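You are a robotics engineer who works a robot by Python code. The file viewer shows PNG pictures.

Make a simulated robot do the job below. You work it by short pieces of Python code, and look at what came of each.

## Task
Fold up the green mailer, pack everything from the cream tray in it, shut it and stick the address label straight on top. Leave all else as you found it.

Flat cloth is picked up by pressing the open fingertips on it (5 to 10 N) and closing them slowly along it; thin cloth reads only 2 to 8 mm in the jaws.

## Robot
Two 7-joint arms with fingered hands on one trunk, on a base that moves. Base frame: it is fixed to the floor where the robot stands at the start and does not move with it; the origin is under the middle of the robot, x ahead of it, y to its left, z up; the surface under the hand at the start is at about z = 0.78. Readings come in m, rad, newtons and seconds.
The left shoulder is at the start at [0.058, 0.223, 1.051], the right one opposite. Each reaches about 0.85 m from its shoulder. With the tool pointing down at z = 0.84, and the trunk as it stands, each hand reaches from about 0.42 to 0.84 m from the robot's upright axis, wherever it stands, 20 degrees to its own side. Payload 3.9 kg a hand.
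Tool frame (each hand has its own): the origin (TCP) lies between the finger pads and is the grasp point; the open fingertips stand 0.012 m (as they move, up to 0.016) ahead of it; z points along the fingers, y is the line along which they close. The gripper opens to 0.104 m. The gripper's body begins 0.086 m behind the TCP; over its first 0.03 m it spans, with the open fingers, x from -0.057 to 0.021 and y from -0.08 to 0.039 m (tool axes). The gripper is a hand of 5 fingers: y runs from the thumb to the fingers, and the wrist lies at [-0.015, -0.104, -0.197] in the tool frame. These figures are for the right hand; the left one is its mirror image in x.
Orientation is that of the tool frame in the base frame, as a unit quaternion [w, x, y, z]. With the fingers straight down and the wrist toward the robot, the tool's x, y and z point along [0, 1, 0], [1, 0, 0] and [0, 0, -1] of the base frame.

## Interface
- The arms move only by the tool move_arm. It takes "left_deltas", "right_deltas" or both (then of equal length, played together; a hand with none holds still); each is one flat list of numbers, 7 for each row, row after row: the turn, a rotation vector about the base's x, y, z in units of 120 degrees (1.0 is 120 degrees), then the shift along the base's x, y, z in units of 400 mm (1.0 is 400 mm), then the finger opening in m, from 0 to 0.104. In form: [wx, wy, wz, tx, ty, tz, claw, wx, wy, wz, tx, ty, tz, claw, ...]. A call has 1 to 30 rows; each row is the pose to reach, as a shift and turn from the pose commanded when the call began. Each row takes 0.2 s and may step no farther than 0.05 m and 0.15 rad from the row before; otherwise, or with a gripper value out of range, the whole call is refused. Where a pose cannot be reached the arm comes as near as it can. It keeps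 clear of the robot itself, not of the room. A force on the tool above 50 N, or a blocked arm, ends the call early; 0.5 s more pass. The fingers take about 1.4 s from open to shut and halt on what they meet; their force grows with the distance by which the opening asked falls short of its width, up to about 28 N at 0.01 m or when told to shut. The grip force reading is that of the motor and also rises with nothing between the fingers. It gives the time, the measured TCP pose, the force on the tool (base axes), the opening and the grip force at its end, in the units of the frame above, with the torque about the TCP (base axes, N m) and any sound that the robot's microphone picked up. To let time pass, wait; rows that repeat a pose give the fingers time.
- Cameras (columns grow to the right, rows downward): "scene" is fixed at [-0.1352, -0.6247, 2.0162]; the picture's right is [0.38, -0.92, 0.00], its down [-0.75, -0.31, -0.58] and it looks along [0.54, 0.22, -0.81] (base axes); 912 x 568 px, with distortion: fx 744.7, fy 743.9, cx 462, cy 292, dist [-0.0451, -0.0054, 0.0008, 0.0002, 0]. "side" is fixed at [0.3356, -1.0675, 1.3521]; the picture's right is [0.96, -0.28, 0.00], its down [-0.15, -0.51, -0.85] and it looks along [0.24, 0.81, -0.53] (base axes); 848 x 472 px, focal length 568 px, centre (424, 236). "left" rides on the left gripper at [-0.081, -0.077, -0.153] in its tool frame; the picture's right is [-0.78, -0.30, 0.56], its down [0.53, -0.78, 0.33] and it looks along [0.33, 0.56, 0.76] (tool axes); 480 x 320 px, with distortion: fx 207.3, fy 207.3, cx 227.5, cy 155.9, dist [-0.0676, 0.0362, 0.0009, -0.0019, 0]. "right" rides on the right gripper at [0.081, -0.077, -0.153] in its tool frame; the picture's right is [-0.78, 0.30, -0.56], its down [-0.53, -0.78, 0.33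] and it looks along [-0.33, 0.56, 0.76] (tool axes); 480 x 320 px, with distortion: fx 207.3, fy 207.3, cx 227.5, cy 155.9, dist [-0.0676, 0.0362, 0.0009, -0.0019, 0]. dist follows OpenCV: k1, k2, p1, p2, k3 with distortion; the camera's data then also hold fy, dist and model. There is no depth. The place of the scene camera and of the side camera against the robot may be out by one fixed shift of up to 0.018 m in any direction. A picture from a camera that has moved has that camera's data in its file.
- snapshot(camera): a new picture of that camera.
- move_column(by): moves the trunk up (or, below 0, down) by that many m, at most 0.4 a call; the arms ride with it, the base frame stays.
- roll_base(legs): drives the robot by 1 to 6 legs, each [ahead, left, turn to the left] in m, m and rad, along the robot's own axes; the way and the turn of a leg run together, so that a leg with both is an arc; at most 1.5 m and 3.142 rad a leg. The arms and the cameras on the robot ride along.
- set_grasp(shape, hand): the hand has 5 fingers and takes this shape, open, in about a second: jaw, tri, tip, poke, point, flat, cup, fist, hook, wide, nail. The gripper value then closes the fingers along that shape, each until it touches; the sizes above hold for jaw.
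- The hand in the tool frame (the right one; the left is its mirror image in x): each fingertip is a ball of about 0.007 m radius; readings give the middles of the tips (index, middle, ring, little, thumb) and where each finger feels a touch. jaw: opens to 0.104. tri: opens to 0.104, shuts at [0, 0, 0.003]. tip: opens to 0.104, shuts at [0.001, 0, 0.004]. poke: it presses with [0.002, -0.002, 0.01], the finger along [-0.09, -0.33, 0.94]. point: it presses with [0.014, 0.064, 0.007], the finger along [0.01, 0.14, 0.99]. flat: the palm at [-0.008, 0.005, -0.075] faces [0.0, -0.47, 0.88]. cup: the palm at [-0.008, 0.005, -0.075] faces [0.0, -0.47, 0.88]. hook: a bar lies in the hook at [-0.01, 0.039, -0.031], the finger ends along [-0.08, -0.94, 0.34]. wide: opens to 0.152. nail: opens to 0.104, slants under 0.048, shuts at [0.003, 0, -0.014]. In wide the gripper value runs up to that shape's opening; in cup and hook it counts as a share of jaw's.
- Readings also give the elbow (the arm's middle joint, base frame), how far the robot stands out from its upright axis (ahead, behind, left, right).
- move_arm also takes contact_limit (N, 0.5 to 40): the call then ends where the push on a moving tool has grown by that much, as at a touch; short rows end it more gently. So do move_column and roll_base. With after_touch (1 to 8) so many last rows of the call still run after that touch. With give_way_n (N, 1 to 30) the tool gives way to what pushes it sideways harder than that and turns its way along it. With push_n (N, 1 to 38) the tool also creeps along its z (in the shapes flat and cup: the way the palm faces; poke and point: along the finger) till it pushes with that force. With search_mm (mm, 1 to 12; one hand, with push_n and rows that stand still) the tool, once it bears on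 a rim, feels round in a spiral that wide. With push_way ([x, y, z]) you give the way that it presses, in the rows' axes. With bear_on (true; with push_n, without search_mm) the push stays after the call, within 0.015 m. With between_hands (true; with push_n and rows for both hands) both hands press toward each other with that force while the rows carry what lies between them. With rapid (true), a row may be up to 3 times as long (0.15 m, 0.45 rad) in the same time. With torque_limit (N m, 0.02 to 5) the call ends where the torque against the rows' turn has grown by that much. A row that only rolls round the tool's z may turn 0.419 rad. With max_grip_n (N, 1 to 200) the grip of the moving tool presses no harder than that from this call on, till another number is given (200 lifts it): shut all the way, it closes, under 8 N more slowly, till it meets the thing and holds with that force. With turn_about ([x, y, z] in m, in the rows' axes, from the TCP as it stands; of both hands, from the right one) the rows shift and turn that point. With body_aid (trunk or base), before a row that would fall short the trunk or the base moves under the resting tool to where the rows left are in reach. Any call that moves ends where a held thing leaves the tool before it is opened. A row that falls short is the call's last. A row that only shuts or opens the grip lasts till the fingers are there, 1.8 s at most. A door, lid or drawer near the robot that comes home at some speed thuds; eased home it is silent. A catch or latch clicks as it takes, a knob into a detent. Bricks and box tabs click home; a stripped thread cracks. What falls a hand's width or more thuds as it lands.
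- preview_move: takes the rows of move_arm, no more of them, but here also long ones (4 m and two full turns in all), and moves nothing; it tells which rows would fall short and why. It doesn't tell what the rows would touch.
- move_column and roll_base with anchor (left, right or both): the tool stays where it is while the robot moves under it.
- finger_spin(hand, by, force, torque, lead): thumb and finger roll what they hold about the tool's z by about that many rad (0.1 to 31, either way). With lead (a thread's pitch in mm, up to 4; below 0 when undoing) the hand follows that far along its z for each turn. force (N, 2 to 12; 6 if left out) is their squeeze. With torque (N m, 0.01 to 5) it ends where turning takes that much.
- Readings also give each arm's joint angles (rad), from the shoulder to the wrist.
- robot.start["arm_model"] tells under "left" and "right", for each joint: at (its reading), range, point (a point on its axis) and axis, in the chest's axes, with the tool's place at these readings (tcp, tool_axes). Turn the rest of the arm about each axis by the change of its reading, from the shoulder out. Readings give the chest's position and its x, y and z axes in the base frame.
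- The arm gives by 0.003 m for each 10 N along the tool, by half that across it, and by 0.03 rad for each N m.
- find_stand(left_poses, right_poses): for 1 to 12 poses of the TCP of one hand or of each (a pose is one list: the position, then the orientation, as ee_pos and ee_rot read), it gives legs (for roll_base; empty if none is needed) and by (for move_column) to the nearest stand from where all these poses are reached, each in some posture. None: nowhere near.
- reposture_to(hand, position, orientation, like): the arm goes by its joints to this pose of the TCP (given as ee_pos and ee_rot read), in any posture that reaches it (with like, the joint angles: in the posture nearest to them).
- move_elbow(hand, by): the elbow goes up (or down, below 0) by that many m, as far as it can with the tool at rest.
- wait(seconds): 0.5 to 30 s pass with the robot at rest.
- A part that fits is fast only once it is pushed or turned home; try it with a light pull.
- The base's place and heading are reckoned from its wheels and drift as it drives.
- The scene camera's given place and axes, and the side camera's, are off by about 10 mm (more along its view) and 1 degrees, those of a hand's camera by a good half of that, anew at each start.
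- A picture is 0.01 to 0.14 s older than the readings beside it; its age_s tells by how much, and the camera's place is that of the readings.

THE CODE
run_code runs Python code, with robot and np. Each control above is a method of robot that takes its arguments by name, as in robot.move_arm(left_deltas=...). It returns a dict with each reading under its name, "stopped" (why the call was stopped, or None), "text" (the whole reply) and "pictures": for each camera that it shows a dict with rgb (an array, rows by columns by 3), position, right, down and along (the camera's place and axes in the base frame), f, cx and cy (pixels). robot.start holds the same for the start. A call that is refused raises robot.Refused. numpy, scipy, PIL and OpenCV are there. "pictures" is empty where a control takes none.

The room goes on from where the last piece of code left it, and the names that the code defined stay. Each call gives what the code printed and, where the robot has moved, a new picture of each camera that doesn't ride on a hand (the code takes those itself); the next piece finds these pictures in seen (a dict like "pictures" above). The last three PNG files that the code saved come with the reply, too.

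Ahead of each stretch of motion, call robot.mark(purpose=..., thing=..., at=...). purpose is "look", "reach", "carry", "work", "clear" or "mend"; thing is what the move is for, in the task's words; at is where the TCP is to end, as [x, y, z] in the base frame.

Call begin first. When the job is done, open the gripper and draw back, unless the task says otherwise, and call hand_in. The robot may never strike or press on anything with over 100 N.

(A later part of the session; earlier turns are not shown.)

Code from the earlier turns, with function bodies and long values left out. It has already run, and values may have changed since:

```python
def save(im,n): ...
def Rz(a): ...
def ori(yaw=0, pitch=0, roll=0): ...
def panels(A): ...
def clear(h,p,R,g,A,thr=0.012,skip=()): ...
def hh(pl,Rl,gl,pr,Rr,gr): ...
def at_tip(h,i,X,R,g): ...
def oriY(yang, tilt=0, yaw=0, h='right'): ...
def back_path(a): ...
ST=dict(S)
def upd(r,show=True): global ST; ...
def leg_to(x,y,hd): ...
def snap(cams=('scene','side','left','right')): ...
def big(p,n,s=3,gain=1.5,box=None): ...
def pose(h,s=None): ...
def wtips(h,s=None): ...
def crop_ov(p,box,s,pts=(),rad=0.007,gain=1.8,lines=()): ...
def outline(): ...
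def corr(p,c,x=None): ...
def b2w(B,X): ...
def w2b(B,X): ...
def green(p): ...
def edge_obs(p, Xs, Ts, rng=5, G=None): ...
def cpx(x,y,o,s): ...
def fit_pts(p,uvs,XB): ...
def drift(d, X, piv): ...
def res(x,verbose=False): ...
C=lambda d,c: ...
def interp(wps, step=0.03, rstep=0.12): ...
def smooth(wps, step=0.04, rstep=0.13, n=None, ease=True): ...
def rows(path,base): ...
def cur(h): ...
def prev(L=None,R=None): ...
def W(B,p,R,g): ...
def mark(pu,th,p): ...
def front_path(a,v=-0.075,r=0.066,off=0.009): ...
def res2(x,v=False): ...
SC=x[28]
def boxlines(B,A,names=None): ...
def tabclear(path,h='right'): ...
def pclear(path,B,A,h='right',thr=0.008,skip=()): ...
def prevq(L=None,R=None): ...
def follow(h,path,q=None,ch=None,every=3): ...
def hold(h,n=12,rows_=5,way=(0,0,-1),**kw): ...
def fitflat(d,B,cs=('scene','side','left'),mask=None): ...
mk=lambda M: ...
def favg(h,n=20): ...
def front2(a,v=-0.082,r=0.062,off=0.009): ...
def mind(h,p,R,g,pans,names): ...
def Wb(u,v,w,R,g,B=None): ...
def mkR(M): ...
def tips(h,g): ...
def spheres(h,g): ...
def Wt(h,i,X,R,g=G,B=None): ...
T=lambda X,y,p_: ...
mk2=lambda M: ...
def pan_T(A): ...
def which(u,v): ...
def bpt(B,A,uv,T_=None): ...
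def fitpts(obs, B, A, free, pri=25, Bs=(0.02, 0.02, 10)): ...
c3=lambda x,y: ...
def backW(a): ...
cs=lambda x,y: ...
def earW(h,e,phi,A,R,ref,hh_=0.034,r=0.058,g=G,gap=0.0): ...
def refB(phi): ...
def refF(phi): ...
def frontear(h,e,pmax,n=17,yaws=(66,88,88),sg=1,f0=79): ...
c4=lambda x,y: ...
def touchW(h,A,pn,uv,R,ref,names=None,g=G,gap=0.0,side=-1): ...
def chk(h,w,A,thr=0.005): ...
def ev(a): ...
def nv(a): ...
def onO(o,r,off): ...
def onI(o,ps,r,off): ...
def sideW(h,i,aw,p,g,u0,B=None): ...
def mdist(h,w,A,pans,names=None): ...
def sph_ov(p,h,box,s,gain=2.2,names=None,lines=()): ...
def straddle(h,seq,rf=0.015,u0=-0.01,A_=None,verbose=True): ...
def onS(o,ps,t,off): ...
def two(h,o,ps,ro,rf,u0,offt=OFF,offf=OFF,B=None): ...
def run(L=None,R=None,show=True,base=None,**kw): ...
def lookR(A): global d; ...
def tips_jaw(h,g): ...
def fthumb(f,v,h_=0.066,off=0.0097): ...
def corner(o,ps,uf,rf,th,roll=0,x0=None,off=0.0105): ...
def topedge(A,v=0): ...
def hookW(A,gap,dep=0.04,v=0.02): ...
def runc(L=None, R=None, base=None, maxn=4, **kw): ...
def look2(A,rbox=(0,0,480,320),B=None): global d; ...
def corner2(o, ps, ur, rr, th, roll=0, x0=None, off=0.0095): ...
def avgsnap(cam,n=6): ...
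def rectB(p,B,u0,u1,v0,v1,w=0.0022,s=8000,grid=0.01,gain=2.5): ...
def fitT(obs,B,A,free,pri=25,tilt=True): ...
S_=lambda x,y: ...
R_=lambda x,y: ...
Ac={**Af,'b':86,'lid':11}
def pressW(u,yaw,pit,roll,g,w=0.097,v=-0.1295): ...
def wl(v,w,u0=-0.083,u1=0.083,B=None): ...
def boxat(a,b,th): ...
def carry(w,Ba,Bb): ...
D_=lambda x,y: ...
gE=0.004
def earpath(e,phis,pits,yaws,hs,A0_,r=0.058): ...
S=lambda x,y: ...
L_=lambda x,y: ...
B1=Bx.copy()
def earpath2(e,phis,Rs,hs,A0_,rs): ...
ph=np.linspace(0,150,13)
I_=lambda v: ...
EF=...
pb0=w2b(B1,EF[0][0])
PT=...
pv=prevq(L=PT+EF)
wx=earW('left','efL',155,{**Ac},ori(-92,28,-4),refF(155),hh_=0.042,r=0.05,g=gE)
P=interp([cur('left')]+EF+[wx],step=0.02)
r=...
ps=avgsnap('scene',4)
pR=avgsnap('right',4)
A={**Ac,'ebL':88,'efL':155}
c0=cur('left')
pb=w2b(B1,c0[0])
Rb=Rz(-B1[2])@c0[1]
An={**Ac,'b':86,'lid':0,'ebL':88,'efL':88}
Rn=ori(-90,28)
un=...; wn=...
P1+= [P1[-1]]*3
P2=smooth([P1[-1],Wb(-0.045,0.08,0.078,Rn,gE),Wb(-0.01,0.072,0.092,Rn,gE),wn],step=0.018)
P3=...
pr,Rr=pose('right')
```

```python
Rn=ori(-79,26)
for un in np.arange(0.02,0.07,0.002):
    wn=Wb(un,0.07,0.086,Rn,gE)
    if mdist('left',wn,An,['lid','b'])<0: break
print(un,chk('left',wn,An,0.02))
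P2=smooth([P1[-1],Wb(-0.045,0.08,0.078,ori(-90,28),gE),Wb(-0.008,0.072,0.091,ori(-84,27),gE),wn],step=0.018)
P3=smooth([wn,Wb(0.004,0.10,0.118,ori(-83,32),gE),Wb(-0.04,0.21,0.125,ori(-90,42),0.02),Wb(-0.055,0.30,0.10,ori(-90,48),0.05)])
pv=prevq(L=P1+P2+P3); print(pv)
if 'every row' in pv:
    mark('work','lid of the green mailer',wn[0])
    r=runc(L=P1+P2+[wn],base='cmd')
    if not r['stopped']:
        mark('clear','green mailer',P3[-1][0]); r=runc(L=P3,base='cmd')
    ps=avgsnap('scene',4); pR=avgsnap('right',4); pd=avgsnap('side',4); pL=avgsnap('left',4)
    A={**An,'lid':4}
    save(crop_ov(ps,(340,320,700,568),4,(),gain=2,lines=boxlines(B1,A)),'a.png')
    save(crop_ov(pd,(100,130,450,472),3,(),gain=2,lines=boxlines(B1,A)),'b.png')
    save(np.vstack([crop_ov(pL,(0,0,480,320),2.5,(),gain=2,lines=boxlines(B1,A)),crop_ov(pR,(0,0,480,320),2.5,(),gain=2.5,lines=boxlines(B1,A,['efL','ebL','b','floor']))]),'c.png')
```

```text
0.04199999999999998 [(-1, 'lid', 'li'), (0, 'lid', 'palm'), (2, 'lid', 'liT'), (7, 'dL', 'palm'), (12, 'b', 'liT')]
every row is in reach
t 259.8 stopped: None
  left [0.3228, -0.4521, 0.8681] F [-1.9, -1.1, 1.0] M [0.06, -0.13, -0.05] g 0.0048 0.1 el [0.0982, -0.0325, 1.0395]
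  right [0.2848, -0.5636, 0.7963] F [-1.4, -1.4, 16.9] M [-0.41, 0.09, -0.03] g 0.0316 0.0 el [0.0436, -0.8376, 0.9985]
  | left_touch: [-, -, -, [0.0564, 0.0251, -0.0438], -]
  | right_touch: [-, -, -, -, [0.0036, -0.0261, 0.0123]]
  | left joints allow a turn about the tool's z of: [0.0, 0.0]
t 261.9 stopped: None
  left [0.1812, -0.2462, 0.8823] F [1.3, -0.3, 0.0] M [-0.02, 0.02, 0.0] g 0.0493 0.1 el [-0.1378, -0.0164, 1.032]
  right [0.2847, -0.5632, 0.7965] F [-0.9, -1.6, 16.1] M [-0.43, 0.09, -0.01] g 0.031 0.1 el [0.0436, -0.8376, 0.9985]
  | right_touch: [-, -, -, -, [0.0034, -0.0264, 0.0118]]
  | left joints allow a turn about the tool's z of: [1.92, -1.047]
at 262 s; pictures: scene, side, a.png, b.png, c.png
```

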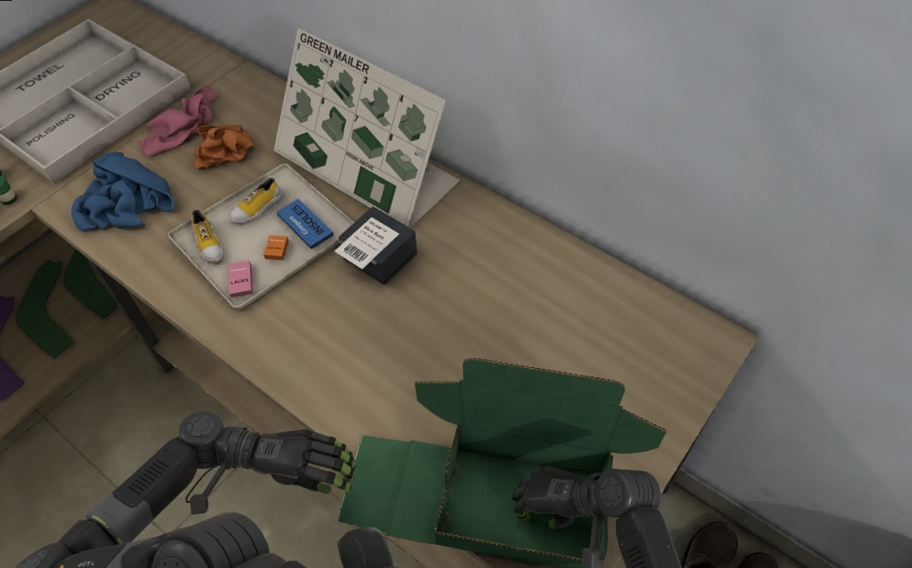

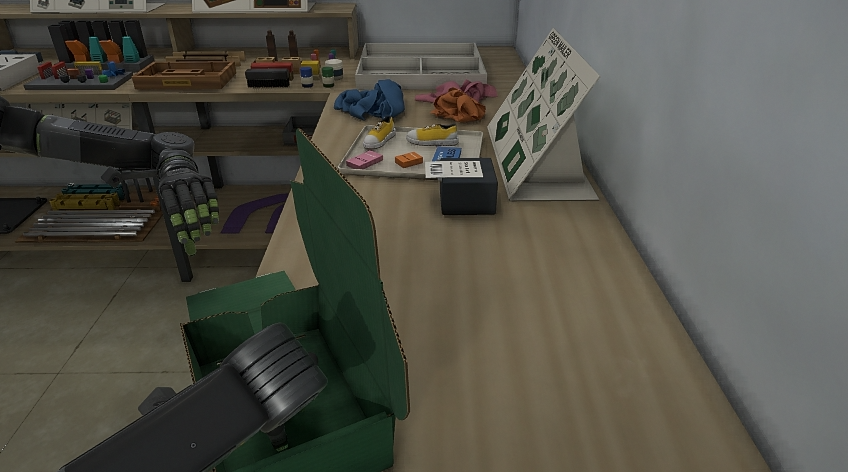

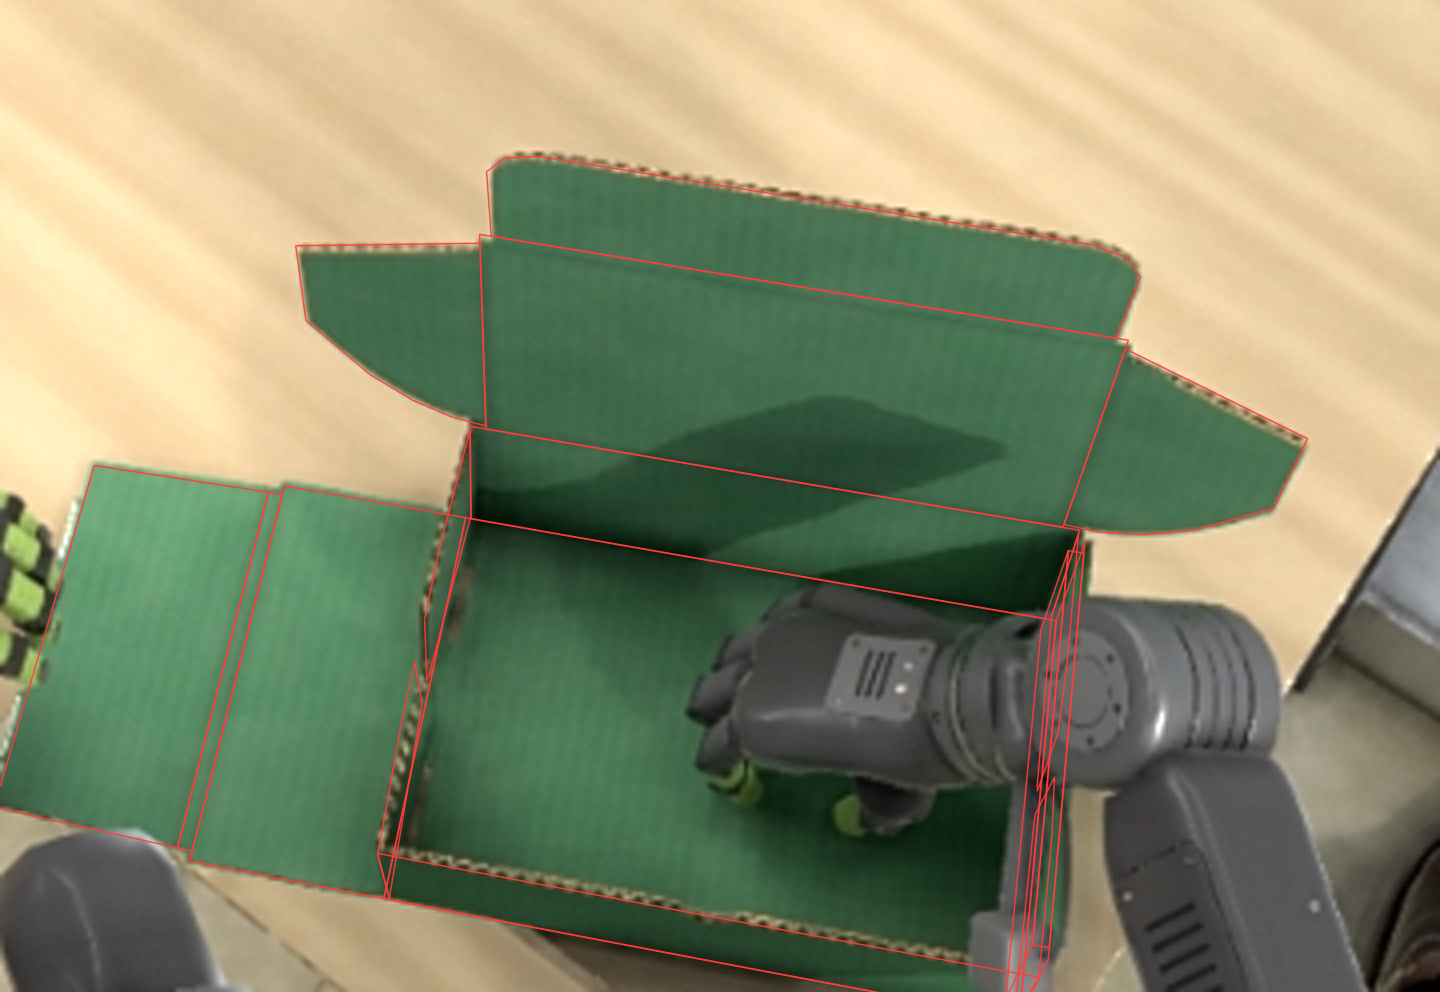

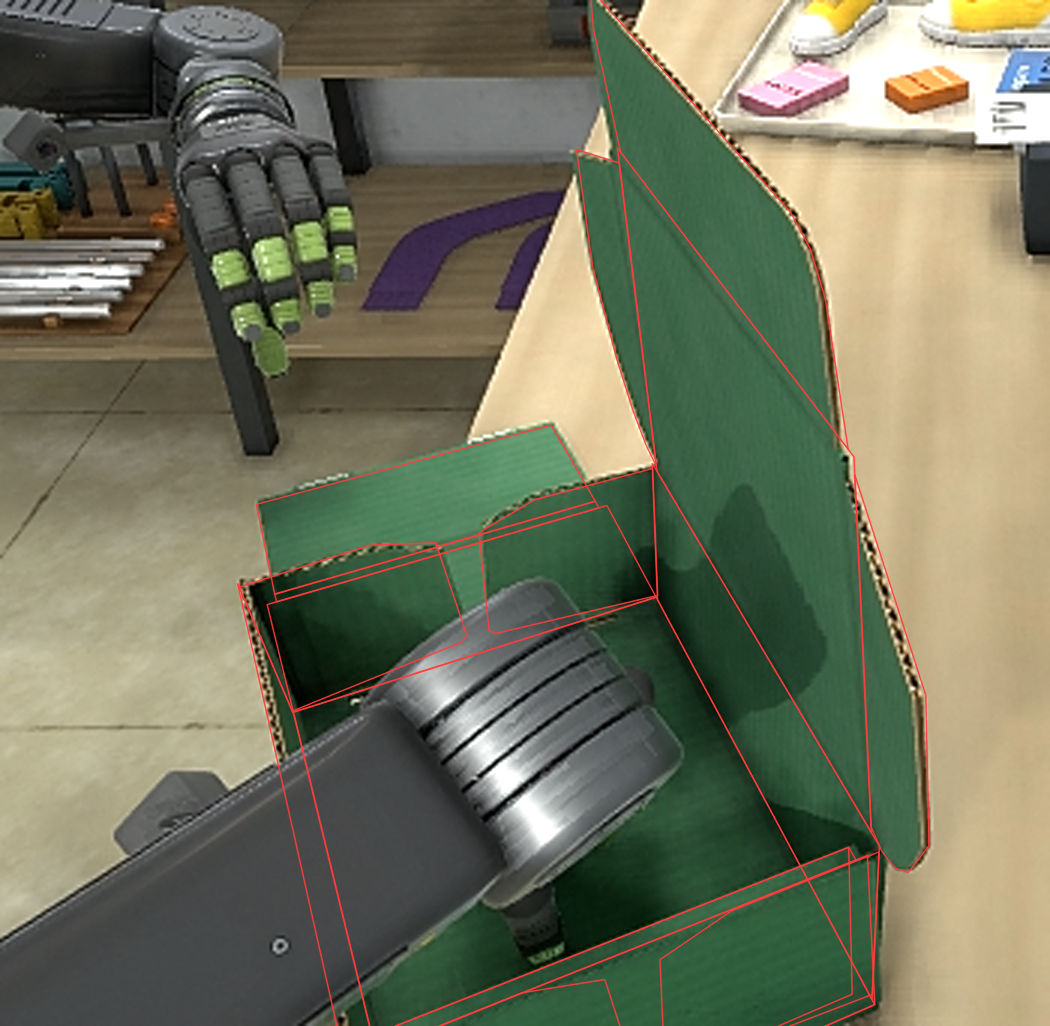

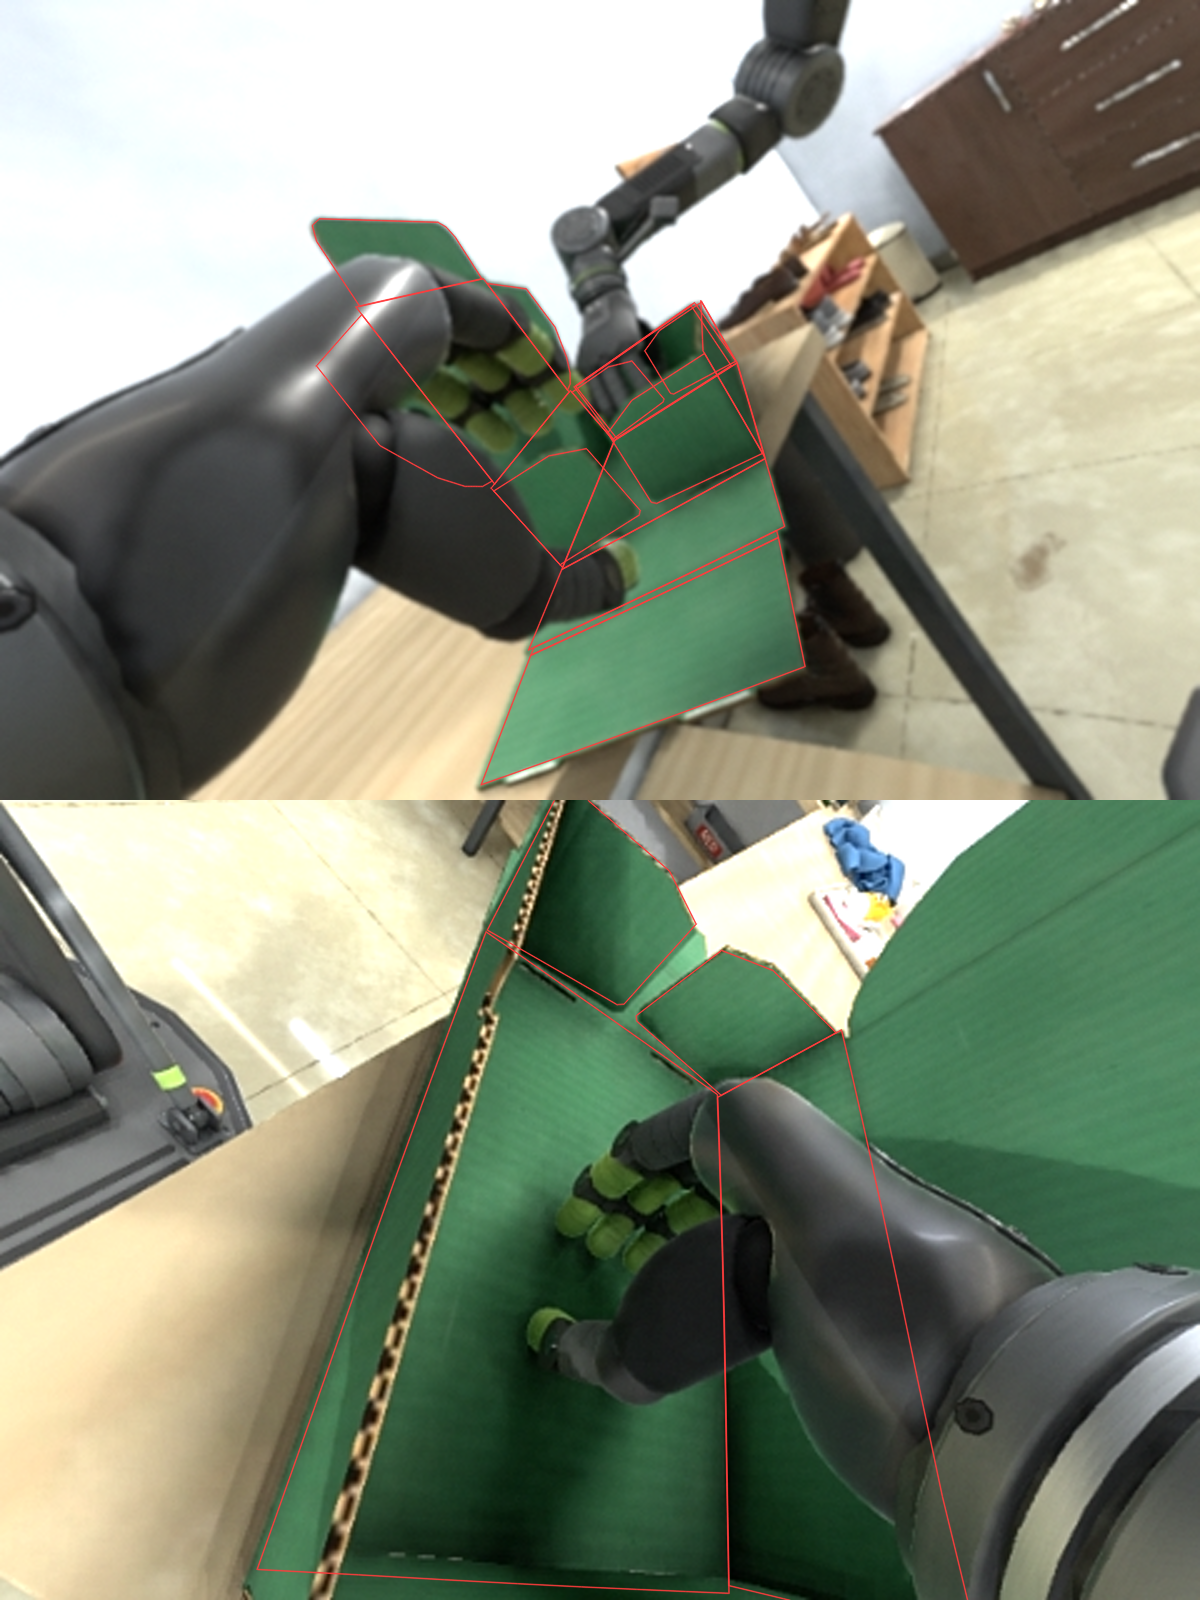

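```python
Ac.update({'b':86,'lid':4,'ebL':88,'efL':89,'dL':0,'tuck':3})
U0=-0.052; gL=0.095
def liftW(o,ps,p,rf,g,gap=0.001,u0=U0):
    A={**Ac,'oL':o,'iL':ps}
    return touchW('left',A,'iL',((u0+0.011)/SC,0.2235+rf/SC),ori(-90,p),1,names=['oL','sL','iL'],g=g,gap=gap),A
LP=[]
for o in np.arange(0,91,7.5):
    w,A=liftW(o,0,np.interp(o,[0,45,90],[55,52,48]),np.interp(o,[0,30,90],[0.055,0.058,0.06]),gL); LP.append(w)
    print(o,np.round(w2b(B1,w[0]),3),chk('left',w,A,0.006)[:4],tabclear([w],'left'))
OP=[]
for ps_ in (10,20,30,40,50):
    w,A=liftW(90,ps_,48,0.06,gL); OP.append(w)
    print(ps_,np.round(w2b(B1,w[0]),3),np.round(w2b(B1,w[0]+w[1]@tips('left',gL)[4]),3),chk('left',w,A,0.012)[:5])
TP=[]
for o,ps_,ro,rf in [(89,62,0.046,0.061),(88,75,0.046,0.062),(88,90,0.046,0.063),(88,105,0.044,0.063),(88,120,0.04,0.063),(88,135,0.033,0.063),(88,148,0.026,0.063),(89,160,0.02,0.064),(89,170,0.017,0.065)]:
    w,p,g=two('left',o,ps_,ro,rf,U0); TP.append(w); A={**Ac,'oL':o,'iL':ps_}
    print(o,ps_,round(p),round(g,3),np.round(w2b(B1,w[0]),3),chk('left',w,A,0.005)[:6],hh(w[0],w[1],w[2],pr,Rr,0.03)[0])
```

```text
0.0 [-0.052  0.311 -0.071] [(2, 'iL', 'ix'), (2, 'iL', 'mi'), (2, 'iL', 'ri'), (6, 'iL', 'li')] [(22, 'liT')]
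7.5 [-0.052  0.314 -0.046] [(2, 'iL', 'ix'), (2, 'iL', 'mi'), (2, 'iL', 'ri'), (5, 'iL', 'li')] [(23, 'liT')]
15.0 [-0.052  0.313 -0.022] [(2, 'iL', 'ix'), (2, 'iL', 'mi'), (2, 'iL', 'ri'), (5, 'iL', 'li')] [(36, 'liT')]
22.5 [-0.052  0.309  0.001] [(2, 'iL', 'ix'), (2, 'iL', 'mi'), (2, 'iL', 'ri'), (5, 'iL', 'li')] [(50, 'riT')]
30.0 [-0.052  0.302  0.023] [(2, 'iL', 'ix'), (2, 'iL', 'mi'), (2, 'iL', 'ri'), (3, 'iL', 'riT')] [(67, 'riT')]
37.5 [-0.052  0.292  0.042] [(2, 'iL', 'ix'), (2, 'iL', 'mi'), (2, 'iL', 'ri'), (2, 'iL', 'riT')] [(73, 'thT')]
45.0 [-0.052  0.28   0.059] [(2, 'iL', 'ixT'), (2, 'iL', 'miT'), (2, 'iL', 'riT'), (3, 'iL', 'ix')] [(69, 'thT')]
52.5 [-0.052  0.267  0.073] [(2, 'iL', 'ixT'), (2, 'iL', 'miT'), (2, 'iL', 'riT'), (3, 'iL', 'ix')] [(68, 'thT')]
60.0 [-0.052  0.252  0.086] [(2, 'iL', 'ixT'), (2, 'iL', 'miT'), (2, 'iL', 'riT'), (4, 'iL', 'ix')] [(68, 'thT')]
67.5 [-0.052  0.235  0.096] [(1, 'iL', 'miT'), (2, 'iL', 'ixT'), (2, 'iL', 'riT'), (4, 'iL', 'mi')] [(70, 'thT')]
75.0 [-0.052  0.218  0.104] [(1, 'iL', 'miT'), (2, 'iL', 'ixT'), (3, 'iL', 'riT'), (5, 'iL', 'ix')] [(71, 'thT')]
82.5 [-0.052  0.199  0.11 ] [(1, 'iL', 'miT'), (2, 'iL', 'ixT'), (3, 'iL', 'riT'), (5, 'iL', 'mi')] [(71, 'thT')]
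90.0 [-0.052  0.18   0.113] [(1, 'iL', 'miT'), (2, 'iL', 'ixT'), (4, 'iL', 'riT'), (6, 'iL', 'mi')] [(70, 'thT')]
10 [-0.052  0.169  0.114] [-0.052  0.205  0.071] [(1, 'iL', 'miT'), (2, 'iL', 'ixT'), (4, 'iL', 'riT'), (6, 'iL', 'mi'), (7, 'iL', 'ix')]
20 [-0.052  0.158  0.112] [-0.052  0.194  0.07 ] [(1, 'iL', 'miT'), (2, 'iL', 'ixT'), (5, 'iL', 'riT'), (7, 'iL', 'mi'), (8, 'iL', 'ix')]
30 [-0.052  0.147  0.109] [-0.052  0.183  0.067] [(1, 'iL', 'miT'), (2, 'iL', 'ixT'), (5, 'iL', 'riT'), (7, 'iL', 'mi'), (8, 'iL', 'ix')]
40 [-0.052  0.137  0.104] [-0.052  0.173  0.062] [(1, 'iL', 'miT'), (2, 'iL', 'ixT'), (5, 'iL', 'riT'), (7, 'iL', 'mi'), (8, 'iL', 'ix')]
50 [-0.052  0.128  0.098] [-0.052  0.164  0.055] [(1, 'iL', 'miT'), (2, 'iL', 'ixT'), (5, 'iL', 'riT'), (7, 'iL', 'mi'), (8, 'iL', 'ix')]
89 62 53 0.086 [-0.052  0.113  0.089] [(0, 'iL', 'ixT'), (0, 'iL', 'miT'), (1, 'oL', 'thT'), (4, 'efL', 'thT'), (4, 'iL', 'riT')] 78
88 75 46 0.083 [-0.052  0.11   0.083] [(0, 'iL', 'ixT'), (0, 'iL', 'miT'), (1, 'oL', 'thT'), (3, 'oL', 'th'), (4, 'iL', 'riT')] 68
88 90 36 0.077 [-0.052  0.106  0.076] [(0, 'iL', 'ixT'), (0, 'iL', 'miT'), (1, 'oL', 'thT'), (3, 'oL', 'th'), (4, 'iL', 'riT')] 58
88 105 27 0.071 [-0.052  0.105  0.066] [(0, 'iL', 'ixT'), (0, 'iL', 'miT'), (1, 'oL', 'thT'), (2, 'oL', 'th'), (4, 'efL', 'thT')] 54
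88 120 19 0.063 [-0.052  0.106  0.056] [(0, 'iL', 'ixT'), (0, 'iL', 'miT'), (1, 'oL', 'thT'), (2, 'oL', 'th'), (4, 'efL', 'thT')] 52
88 135 15 0.053 [-0.052  0.11   0.045] [(0, 'iL', 'miT'), (1, 'iL', 'ixT'), (1, 'oL', 'thT'), (2, 'oL', 'th'), (3, 'iL', 'riT')] 56
88 148 13 0.043 [-0.052  0.114  0.036] [(1, 'iL', 'ixT'), (1, 'iL', 'miT'), (1, 'oL', 'thT'), (3, 'iL', 'riT'), (3, 'oL', 'th')] 62
89 160 10 0.032 [-0.052  0.118  0.028] [(1, 'iL', 'ixT'), (1, 'iL', 'miT'), (1, 'oL', 'thT'), (3, 'efL', 'thT'), (3, 'iL', 'riT')] 65
89 170 8 0.021 [-0.052  0.123  0.023] [(1, 'iL', 'ixT'), (1, 'iL', 'miT'), (1, 'oL', 'thT'), (2, 'iL', 'riT'), (3, 'efL', 'thT')] 69
at 262 s; pictures: none, as the robot has not moved
```

```python
R55=ori(-90,55)
PE=smooth([cur('left'),Wb(U0,0.36,0.03,ori(-90,53),0.085),Wb(U0,0.366,-0.06,R55,gL),Wb(U0,0.345,-0.079,R55,gL),Wb(U0,0.312,-0.077,R55,gL)],step=0.028)
for w in PE: print(np.round(w2b(B1,w[0]),3),chk('left',w,Ac,0.008)[:2],tabclear([w],'left'))
pv=prevq(L=PE+LP); print(pv); print(prevq(L=PE[::2]+LP[::2]+OP+TP))
if 'every row' in pv:
    mark('reach','left side panel of the green mailer',PE[-1][0])
    r=runc(L=PE,base='cmd'); print(ST['left_joint angles'],np.round(w2b(B1,pose('left')[0]),4))
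    pL=avgsnap('left',4); big(pL,'c.png',2.5,2)
    if not r['stopped']:
        mark('work','left side panel of the green mailer',LP[-1][0])
        r=runc(L=interp([cur('left')]+LP,step=0.03),base='cmd',contact_limit=8); print(ST['left_joint angles'],np.round(w2b(B1,pose('left')[0]),4))
    ps=avgsnap('scene',4); pd=avgsnap('side',4)
    A={**Ac,'oL':89}
    save(crop_ov(ps,(340,320,700,568),4,(),gain=2,lines=boxlines(B1,A)),'a.png')
    save(crop_ov(pd,(100,130,450,472),3,(),gain=2,lines=boxlines(B1,A)),'b.png')
```

```text
[-0.054  0.318  0.086] [] [(98, 'thT')]
[-0.053  0.339  0.068] [] [(97, 'thT')]
[-0.052  0.355  0.045] [] [(93, 'riT')]
[-0.052  0.361  0.018] [] [(76, 'riT')]
[-0.052  0.364 -0.015] [] [(55, 'liT')]
[-0.052  0.366 -0.048] [] [(46, 'liT')]
[-0.052  0.358 -0.073] [] [(42, 'liT')]
[-0.052  0.334 -0.079] [] [(32, 'liT')]
[-0.052  0.312 -0.077] [(7, 'iL', 'ix'), (7, 'iL', 'mi')] [(22, 'liT')]
every row is in reach
every row is in reach
t 264.4 stopped: None
  left [0.1819, -0.233, 0.7036] F [0.3, 0.7, 0.7] M [0.01, 0.0, 0.01] g 0.0941 0.1 el [-0.0569, -0.0887, 0.9422]
  right [0.2848, -0.5634, 0.7966] F [-1.2, -2.0, 15.4] M [-0.41, 0.04, -0.03] g 0.0303 0.1 el [0.0436, -0.8376, 0.9985]
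  | right_touch: [-, -, -, -, [0.004, -0.0261, 0.0122]]
  | left joints allow a turn about the tool's z of: [1.047, -2.443]
[-0.278, 0.559, 0.129, 0.956, 2.346, -1.641, -2.274] [-0.0517  0.3104 -0.0783]
t 275.3 stopped: None
  left [0.2093, -0.3611, 0.895] F [-0.2, 0.9, 0.1] M [-0.02, -0.04, 0.03] g 0.0948 0.0 el [-0.0946, -0.0302, 0.9927]
  right [0.2849, -0.5633, 0.7964] F [0.2, -0.5, 15.3] M [-0.38, 0.05, 0.02] g 0.0312 0.0 el [0.0436, -0.8376, 0.9985]
  | left_touch: [-, [0.0067, 0.0564, 0.0121], -, -, -]
  | right_touch: [-, -, -, -, [0.0041, -0.0254, 0.0115]]
  | left joints allow a turn about the tool's z of: [2.618, -1.571]
[-0.548, 0.716, 0.194, 2.025, 2.244, -0.929, -1.625] [-0.0506  0.1794  0.1131]
at 275 s; pictures: scene, side, c.png, a.png, b.png
```

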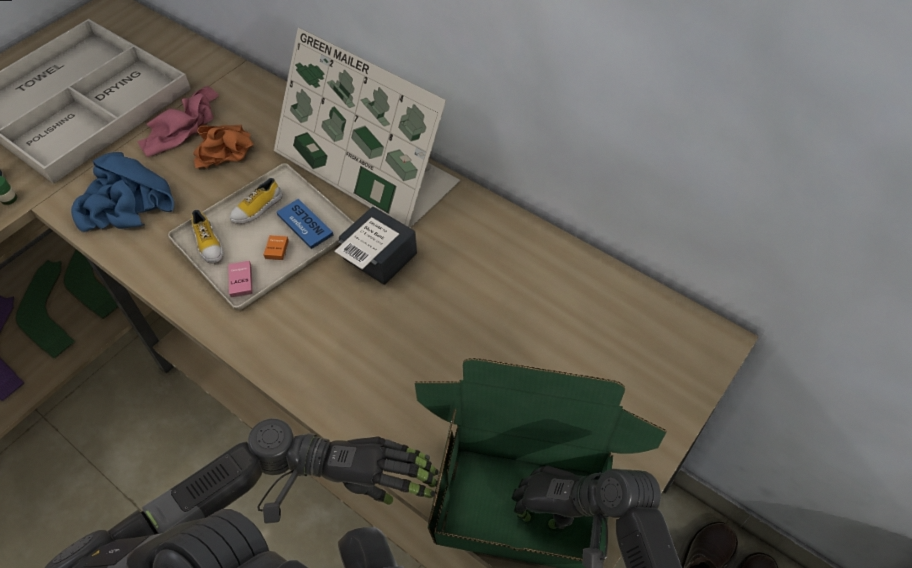

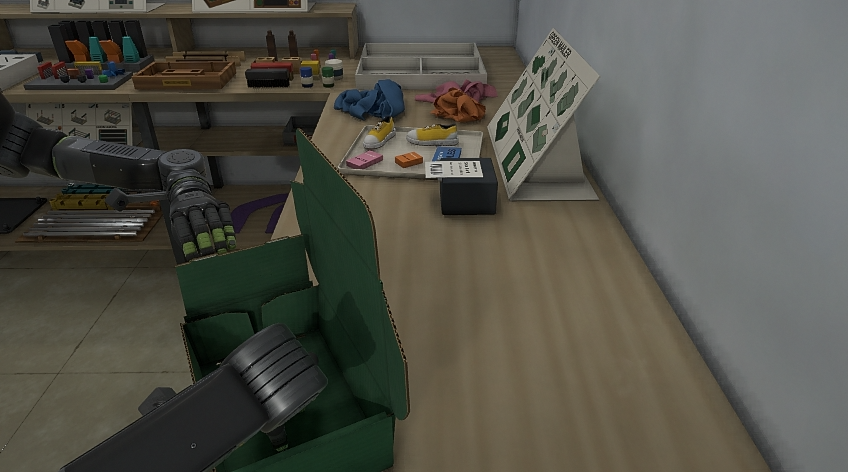

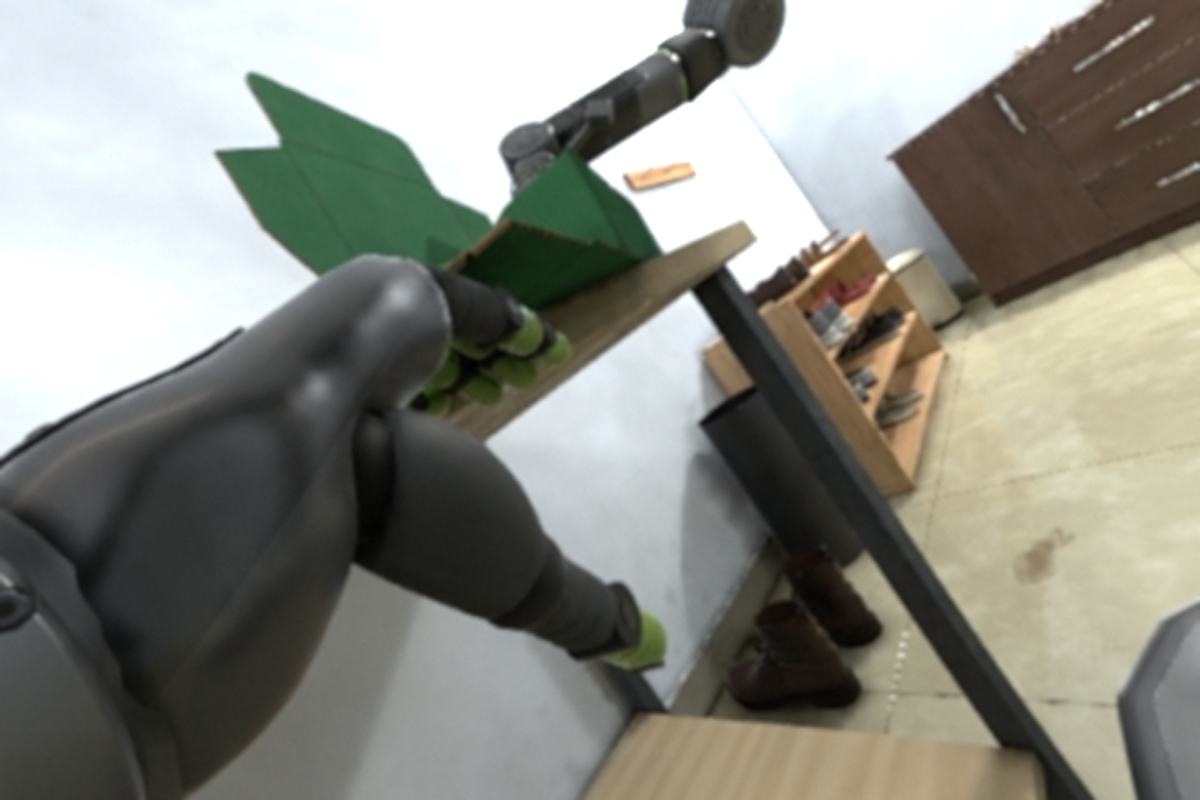

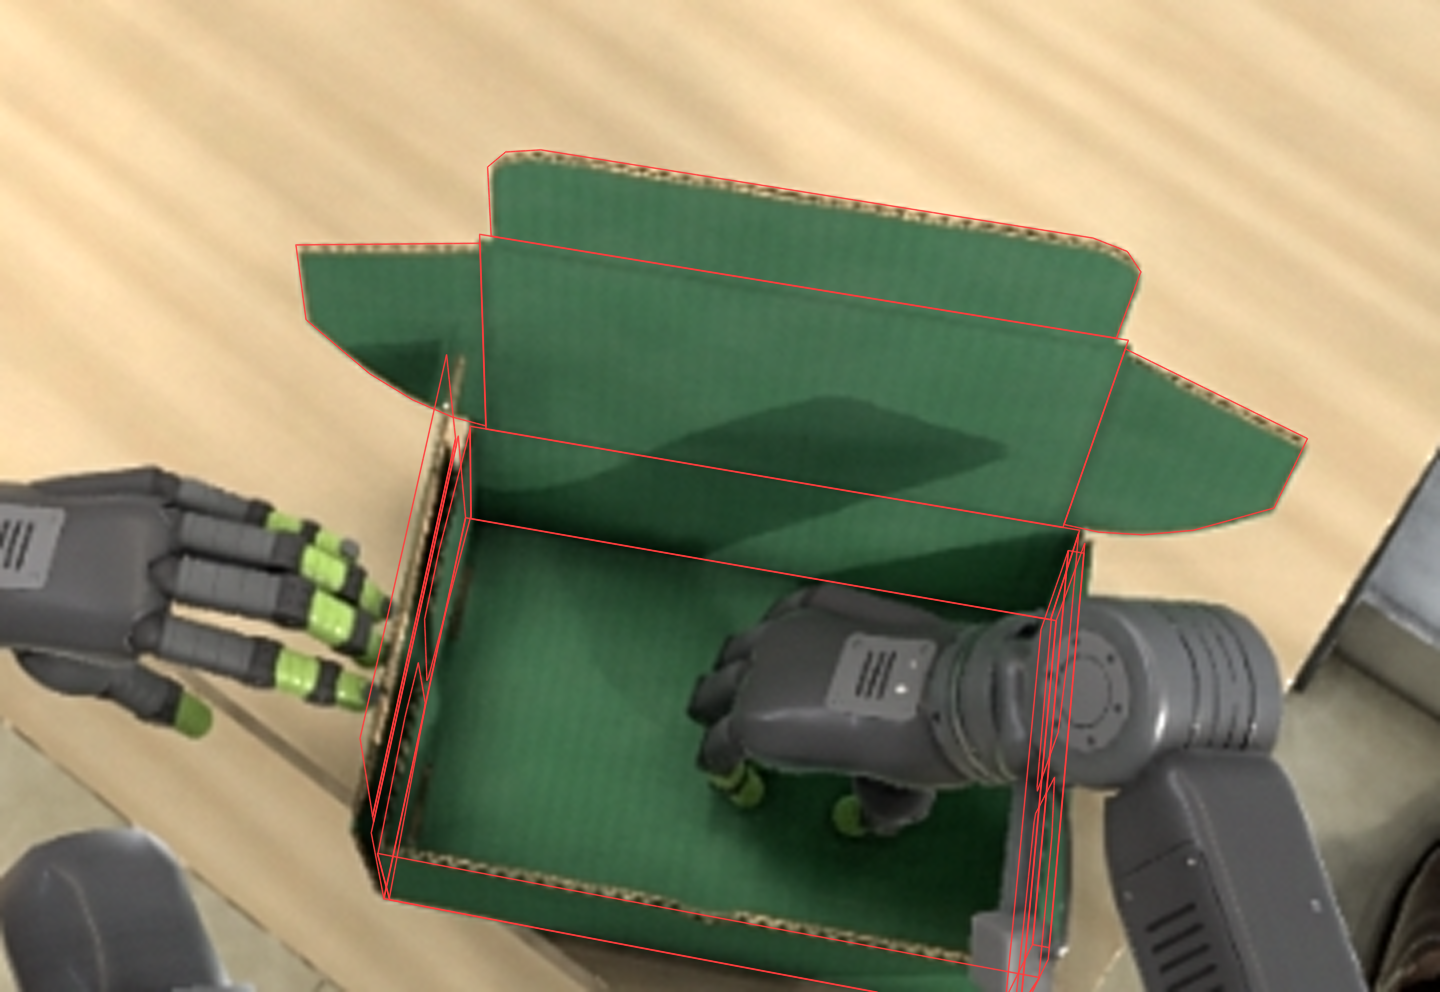

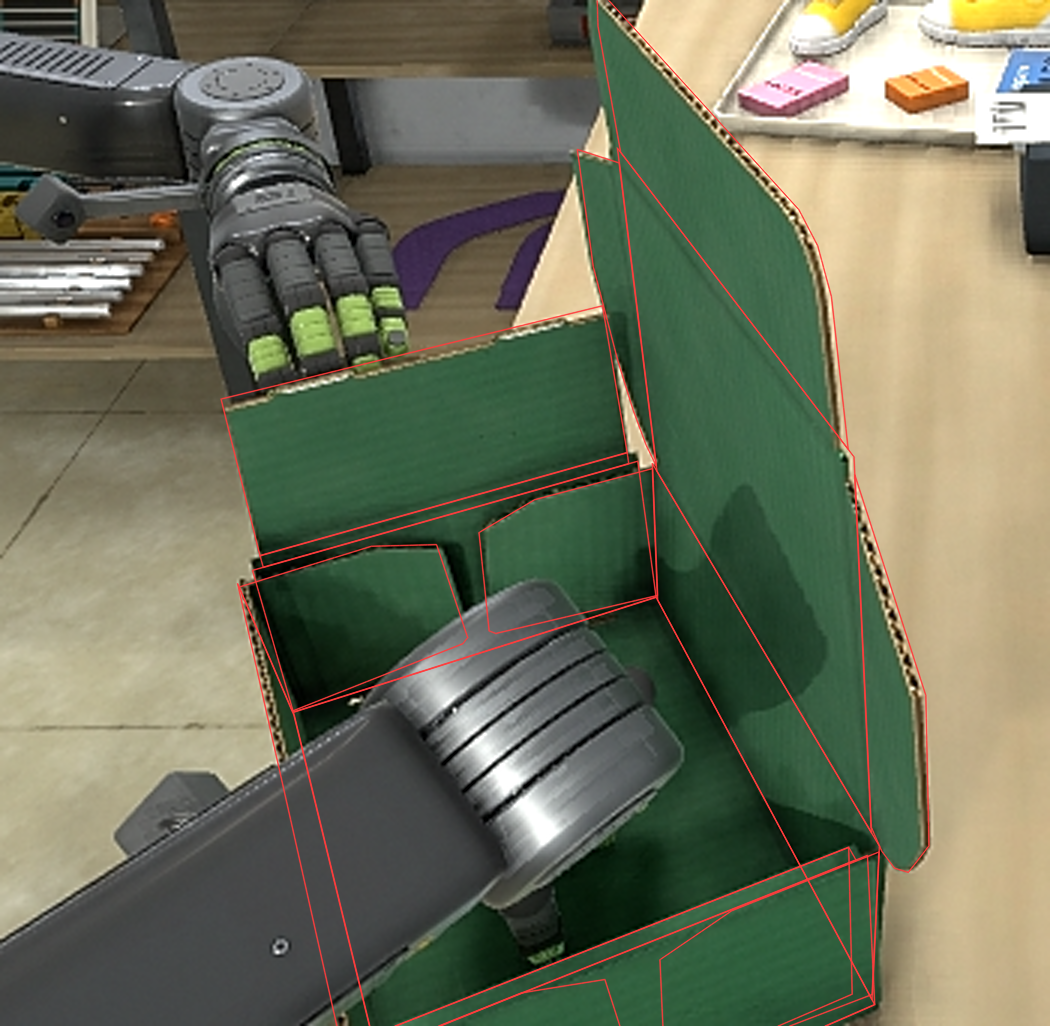

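```python
mark('work','left side wall of the green mailer',TP[3][0])
r=runc(L=OP+TP[:4],base='cmd',contact_limit=9); print(np.round(w2b(B1,pose('left')[0]),4))
def lookL(A):
    global ps,pd,pL,pR
    ps=avgsnap('scene',4); pd=avgsnap('side',4); pL=avgsnap('left',4); pR=avgsnap('right',4)
    nm=['oL','iL','sL','f','b','floor']
    save(np.hstack([crop_ov(ps,(380,390,540,568),5,(),gain=2,lines=boxlines(B1,A,nm)),crop_ov(pd,(165,230,343,408),5,(),gain=2,lines=boxlines(B1,A,nm))]),'a.png')
    save(crop_ov(pL,(120,0,480,320),3,(),gain=2.2,lines=boxlines(B1,A,nm)),'b.png')
    save(crop_ov(pR,(100,0,420,200),4,(),gain=2.5,lines=boxlines(B1,A,nm)),'c.png')
    print(np.round([w2b(B1,t) for t in wtips('left')],4))
lookL({**Ac,'oL':88,'iL':105})
```

```text
Traceback (most recent call last):
  File "code130", line 2, in <module>
    r=runc(L=OP+TP[:4],base='cmd',contact_limit=9); print(np.round(w2b(B1,pose('left')[0]),4))
  File "code77", line 8, in runc
    r=run(L=L,R=R,base=base,**kw)
  File "code68", line 9, in run
    r=upd(robot.move_arm(**a,**kw),show)
          ~~~~~~~~~~~~~~^^^^^^^^^^
Refused: row 8 steps farther than a row can; nothing moved
at 275 s; pictures: scene, side
```

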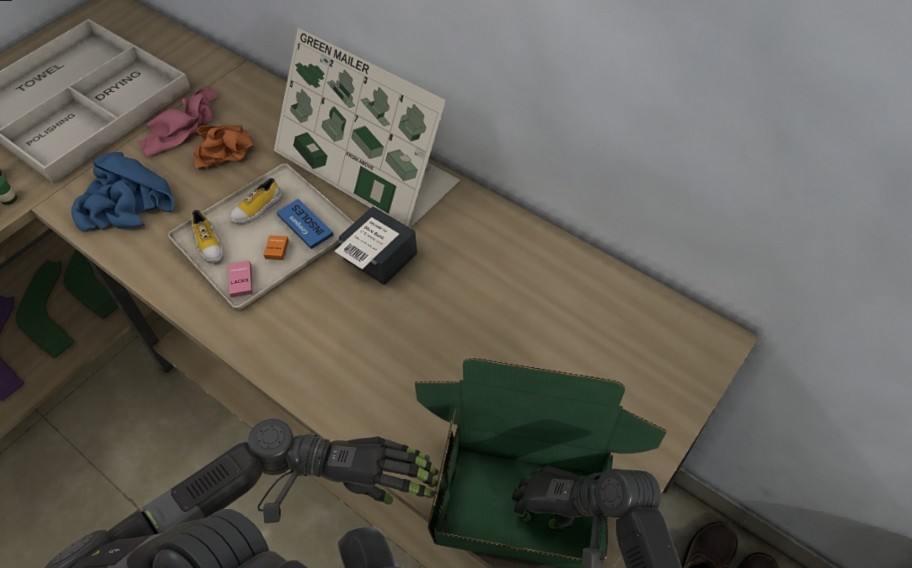

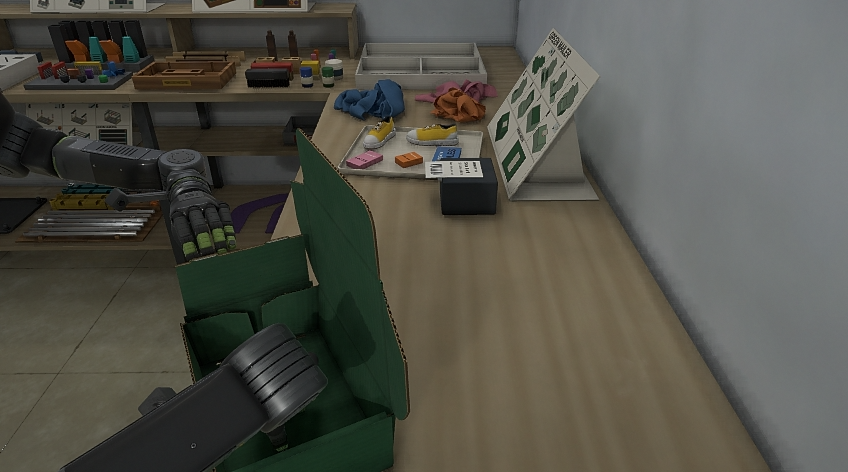

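```python
tab=np.array([(89,62,0.046,0.061),(88,75,0.046,0.062),(88,90,0.046,0.063),(88,105,0.044,0.063),(88,120,0.04,0.063),(88,135,0.033,0.063),(88,148,0.026,0.063),(89,160,0.02,0.064),(89,170,0.017,0.065)])
def twoL(ps_):
    o,ro,rf=[np.interp(ps_,tab[:,1],tab[:,k]) for k in (0,2,3)]
    return two('left',o,ps_,ro,rf,U0)
TPs=[62,74,85,96,107]
TP=[twoL(x)[0] for x in TPs]; print([(round(twoL(x)[1],1),round(twoL(x)[2],4)) for x in TPs])
def lookL(A):
    global ps,pd,pL,pR
    ps=avgsnap('scene',4); pd=avgsnap('side',4); pL=avgsnap('left',4); pR=avgsnap('right',4)
    nm=['oL','iL','sL','f','b','floor']
    save(np.hstack([crop_ov(ps,(380,390,540,568),5,(),gain=2,lines=boxlines(B1,A,nm)),crop_ov(pd,(165,230,343,408),5,(),gain=2,lines=boxlines(B1,A,nm))]),'a.png')
    save(crop_ov(pL,(120,0,480,320),3,(),gain=2.2,lines=boxlines(B1,A,nm)),'b.png')
    save(crop_ov(pR,(100,0,420,200),4,(),gain=2.5,lines=boxlines(B1,A,nm)),'c.png')
    print(np.round([w2b(B1,t) for t in wtips('left')],4))
mark('work','left side wall of the green mailer',TP[-1][0])
r=runc(L=OP+TP,base='cmd',contact_limit=9); print(np.round(w2b(B1,pose('left')[0]),4))
lookL({**Ac,'oL':88,'iL':107})
```

```text
[(np.float64(53.1), np.float64(0.086)), (np.float64(46.2), np.float64(0.083)), (np.float64(39.0), np.float64(0.0793)), (np.float64(32.1), np.float64(0.0748)), (np.float64(25.8), np.float64(0.0696))]
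t 279.8 stopped: None
  left [0.2234, -0.4351, 0.846] F [-0.2, 1.8, 3.2] M [0.01, 0.03, 0.04] g 0.0711 4.7 el [0.0204, -0.0193, 1.0141]
  right [0.2849, -0.5634, 0.7965] F [0.2, -2.0, 16.5] M [-0.45, 0.02, 0.05] g 0.0303 0.1 el [0.0436, -0.8376, 0.9985]
  | left_touch: [[-0.0062, 0.0384, 0.0089], -, -, -, [-0.0004, -0.035, 0.0062]]
  | right_touch: [-, -, -, -, [0.004, -0.0259, 0.0125]]
  | left joints allow a turn about the tool's z of: [4.363, -1.571]
[-0.0517  0.1041  0.0641]
[[-0.0576  0.0659  0.0785]
 [-0.0406  0.0636  0.0791]
 [-0.0248  0.0695  0.0815]
 [-0.0096  0.0738  0.0927]
 [-0.0517  0.1387  0.0427]]
at 280 s; pictures: scene, side, a.png, b.png, c.png
```

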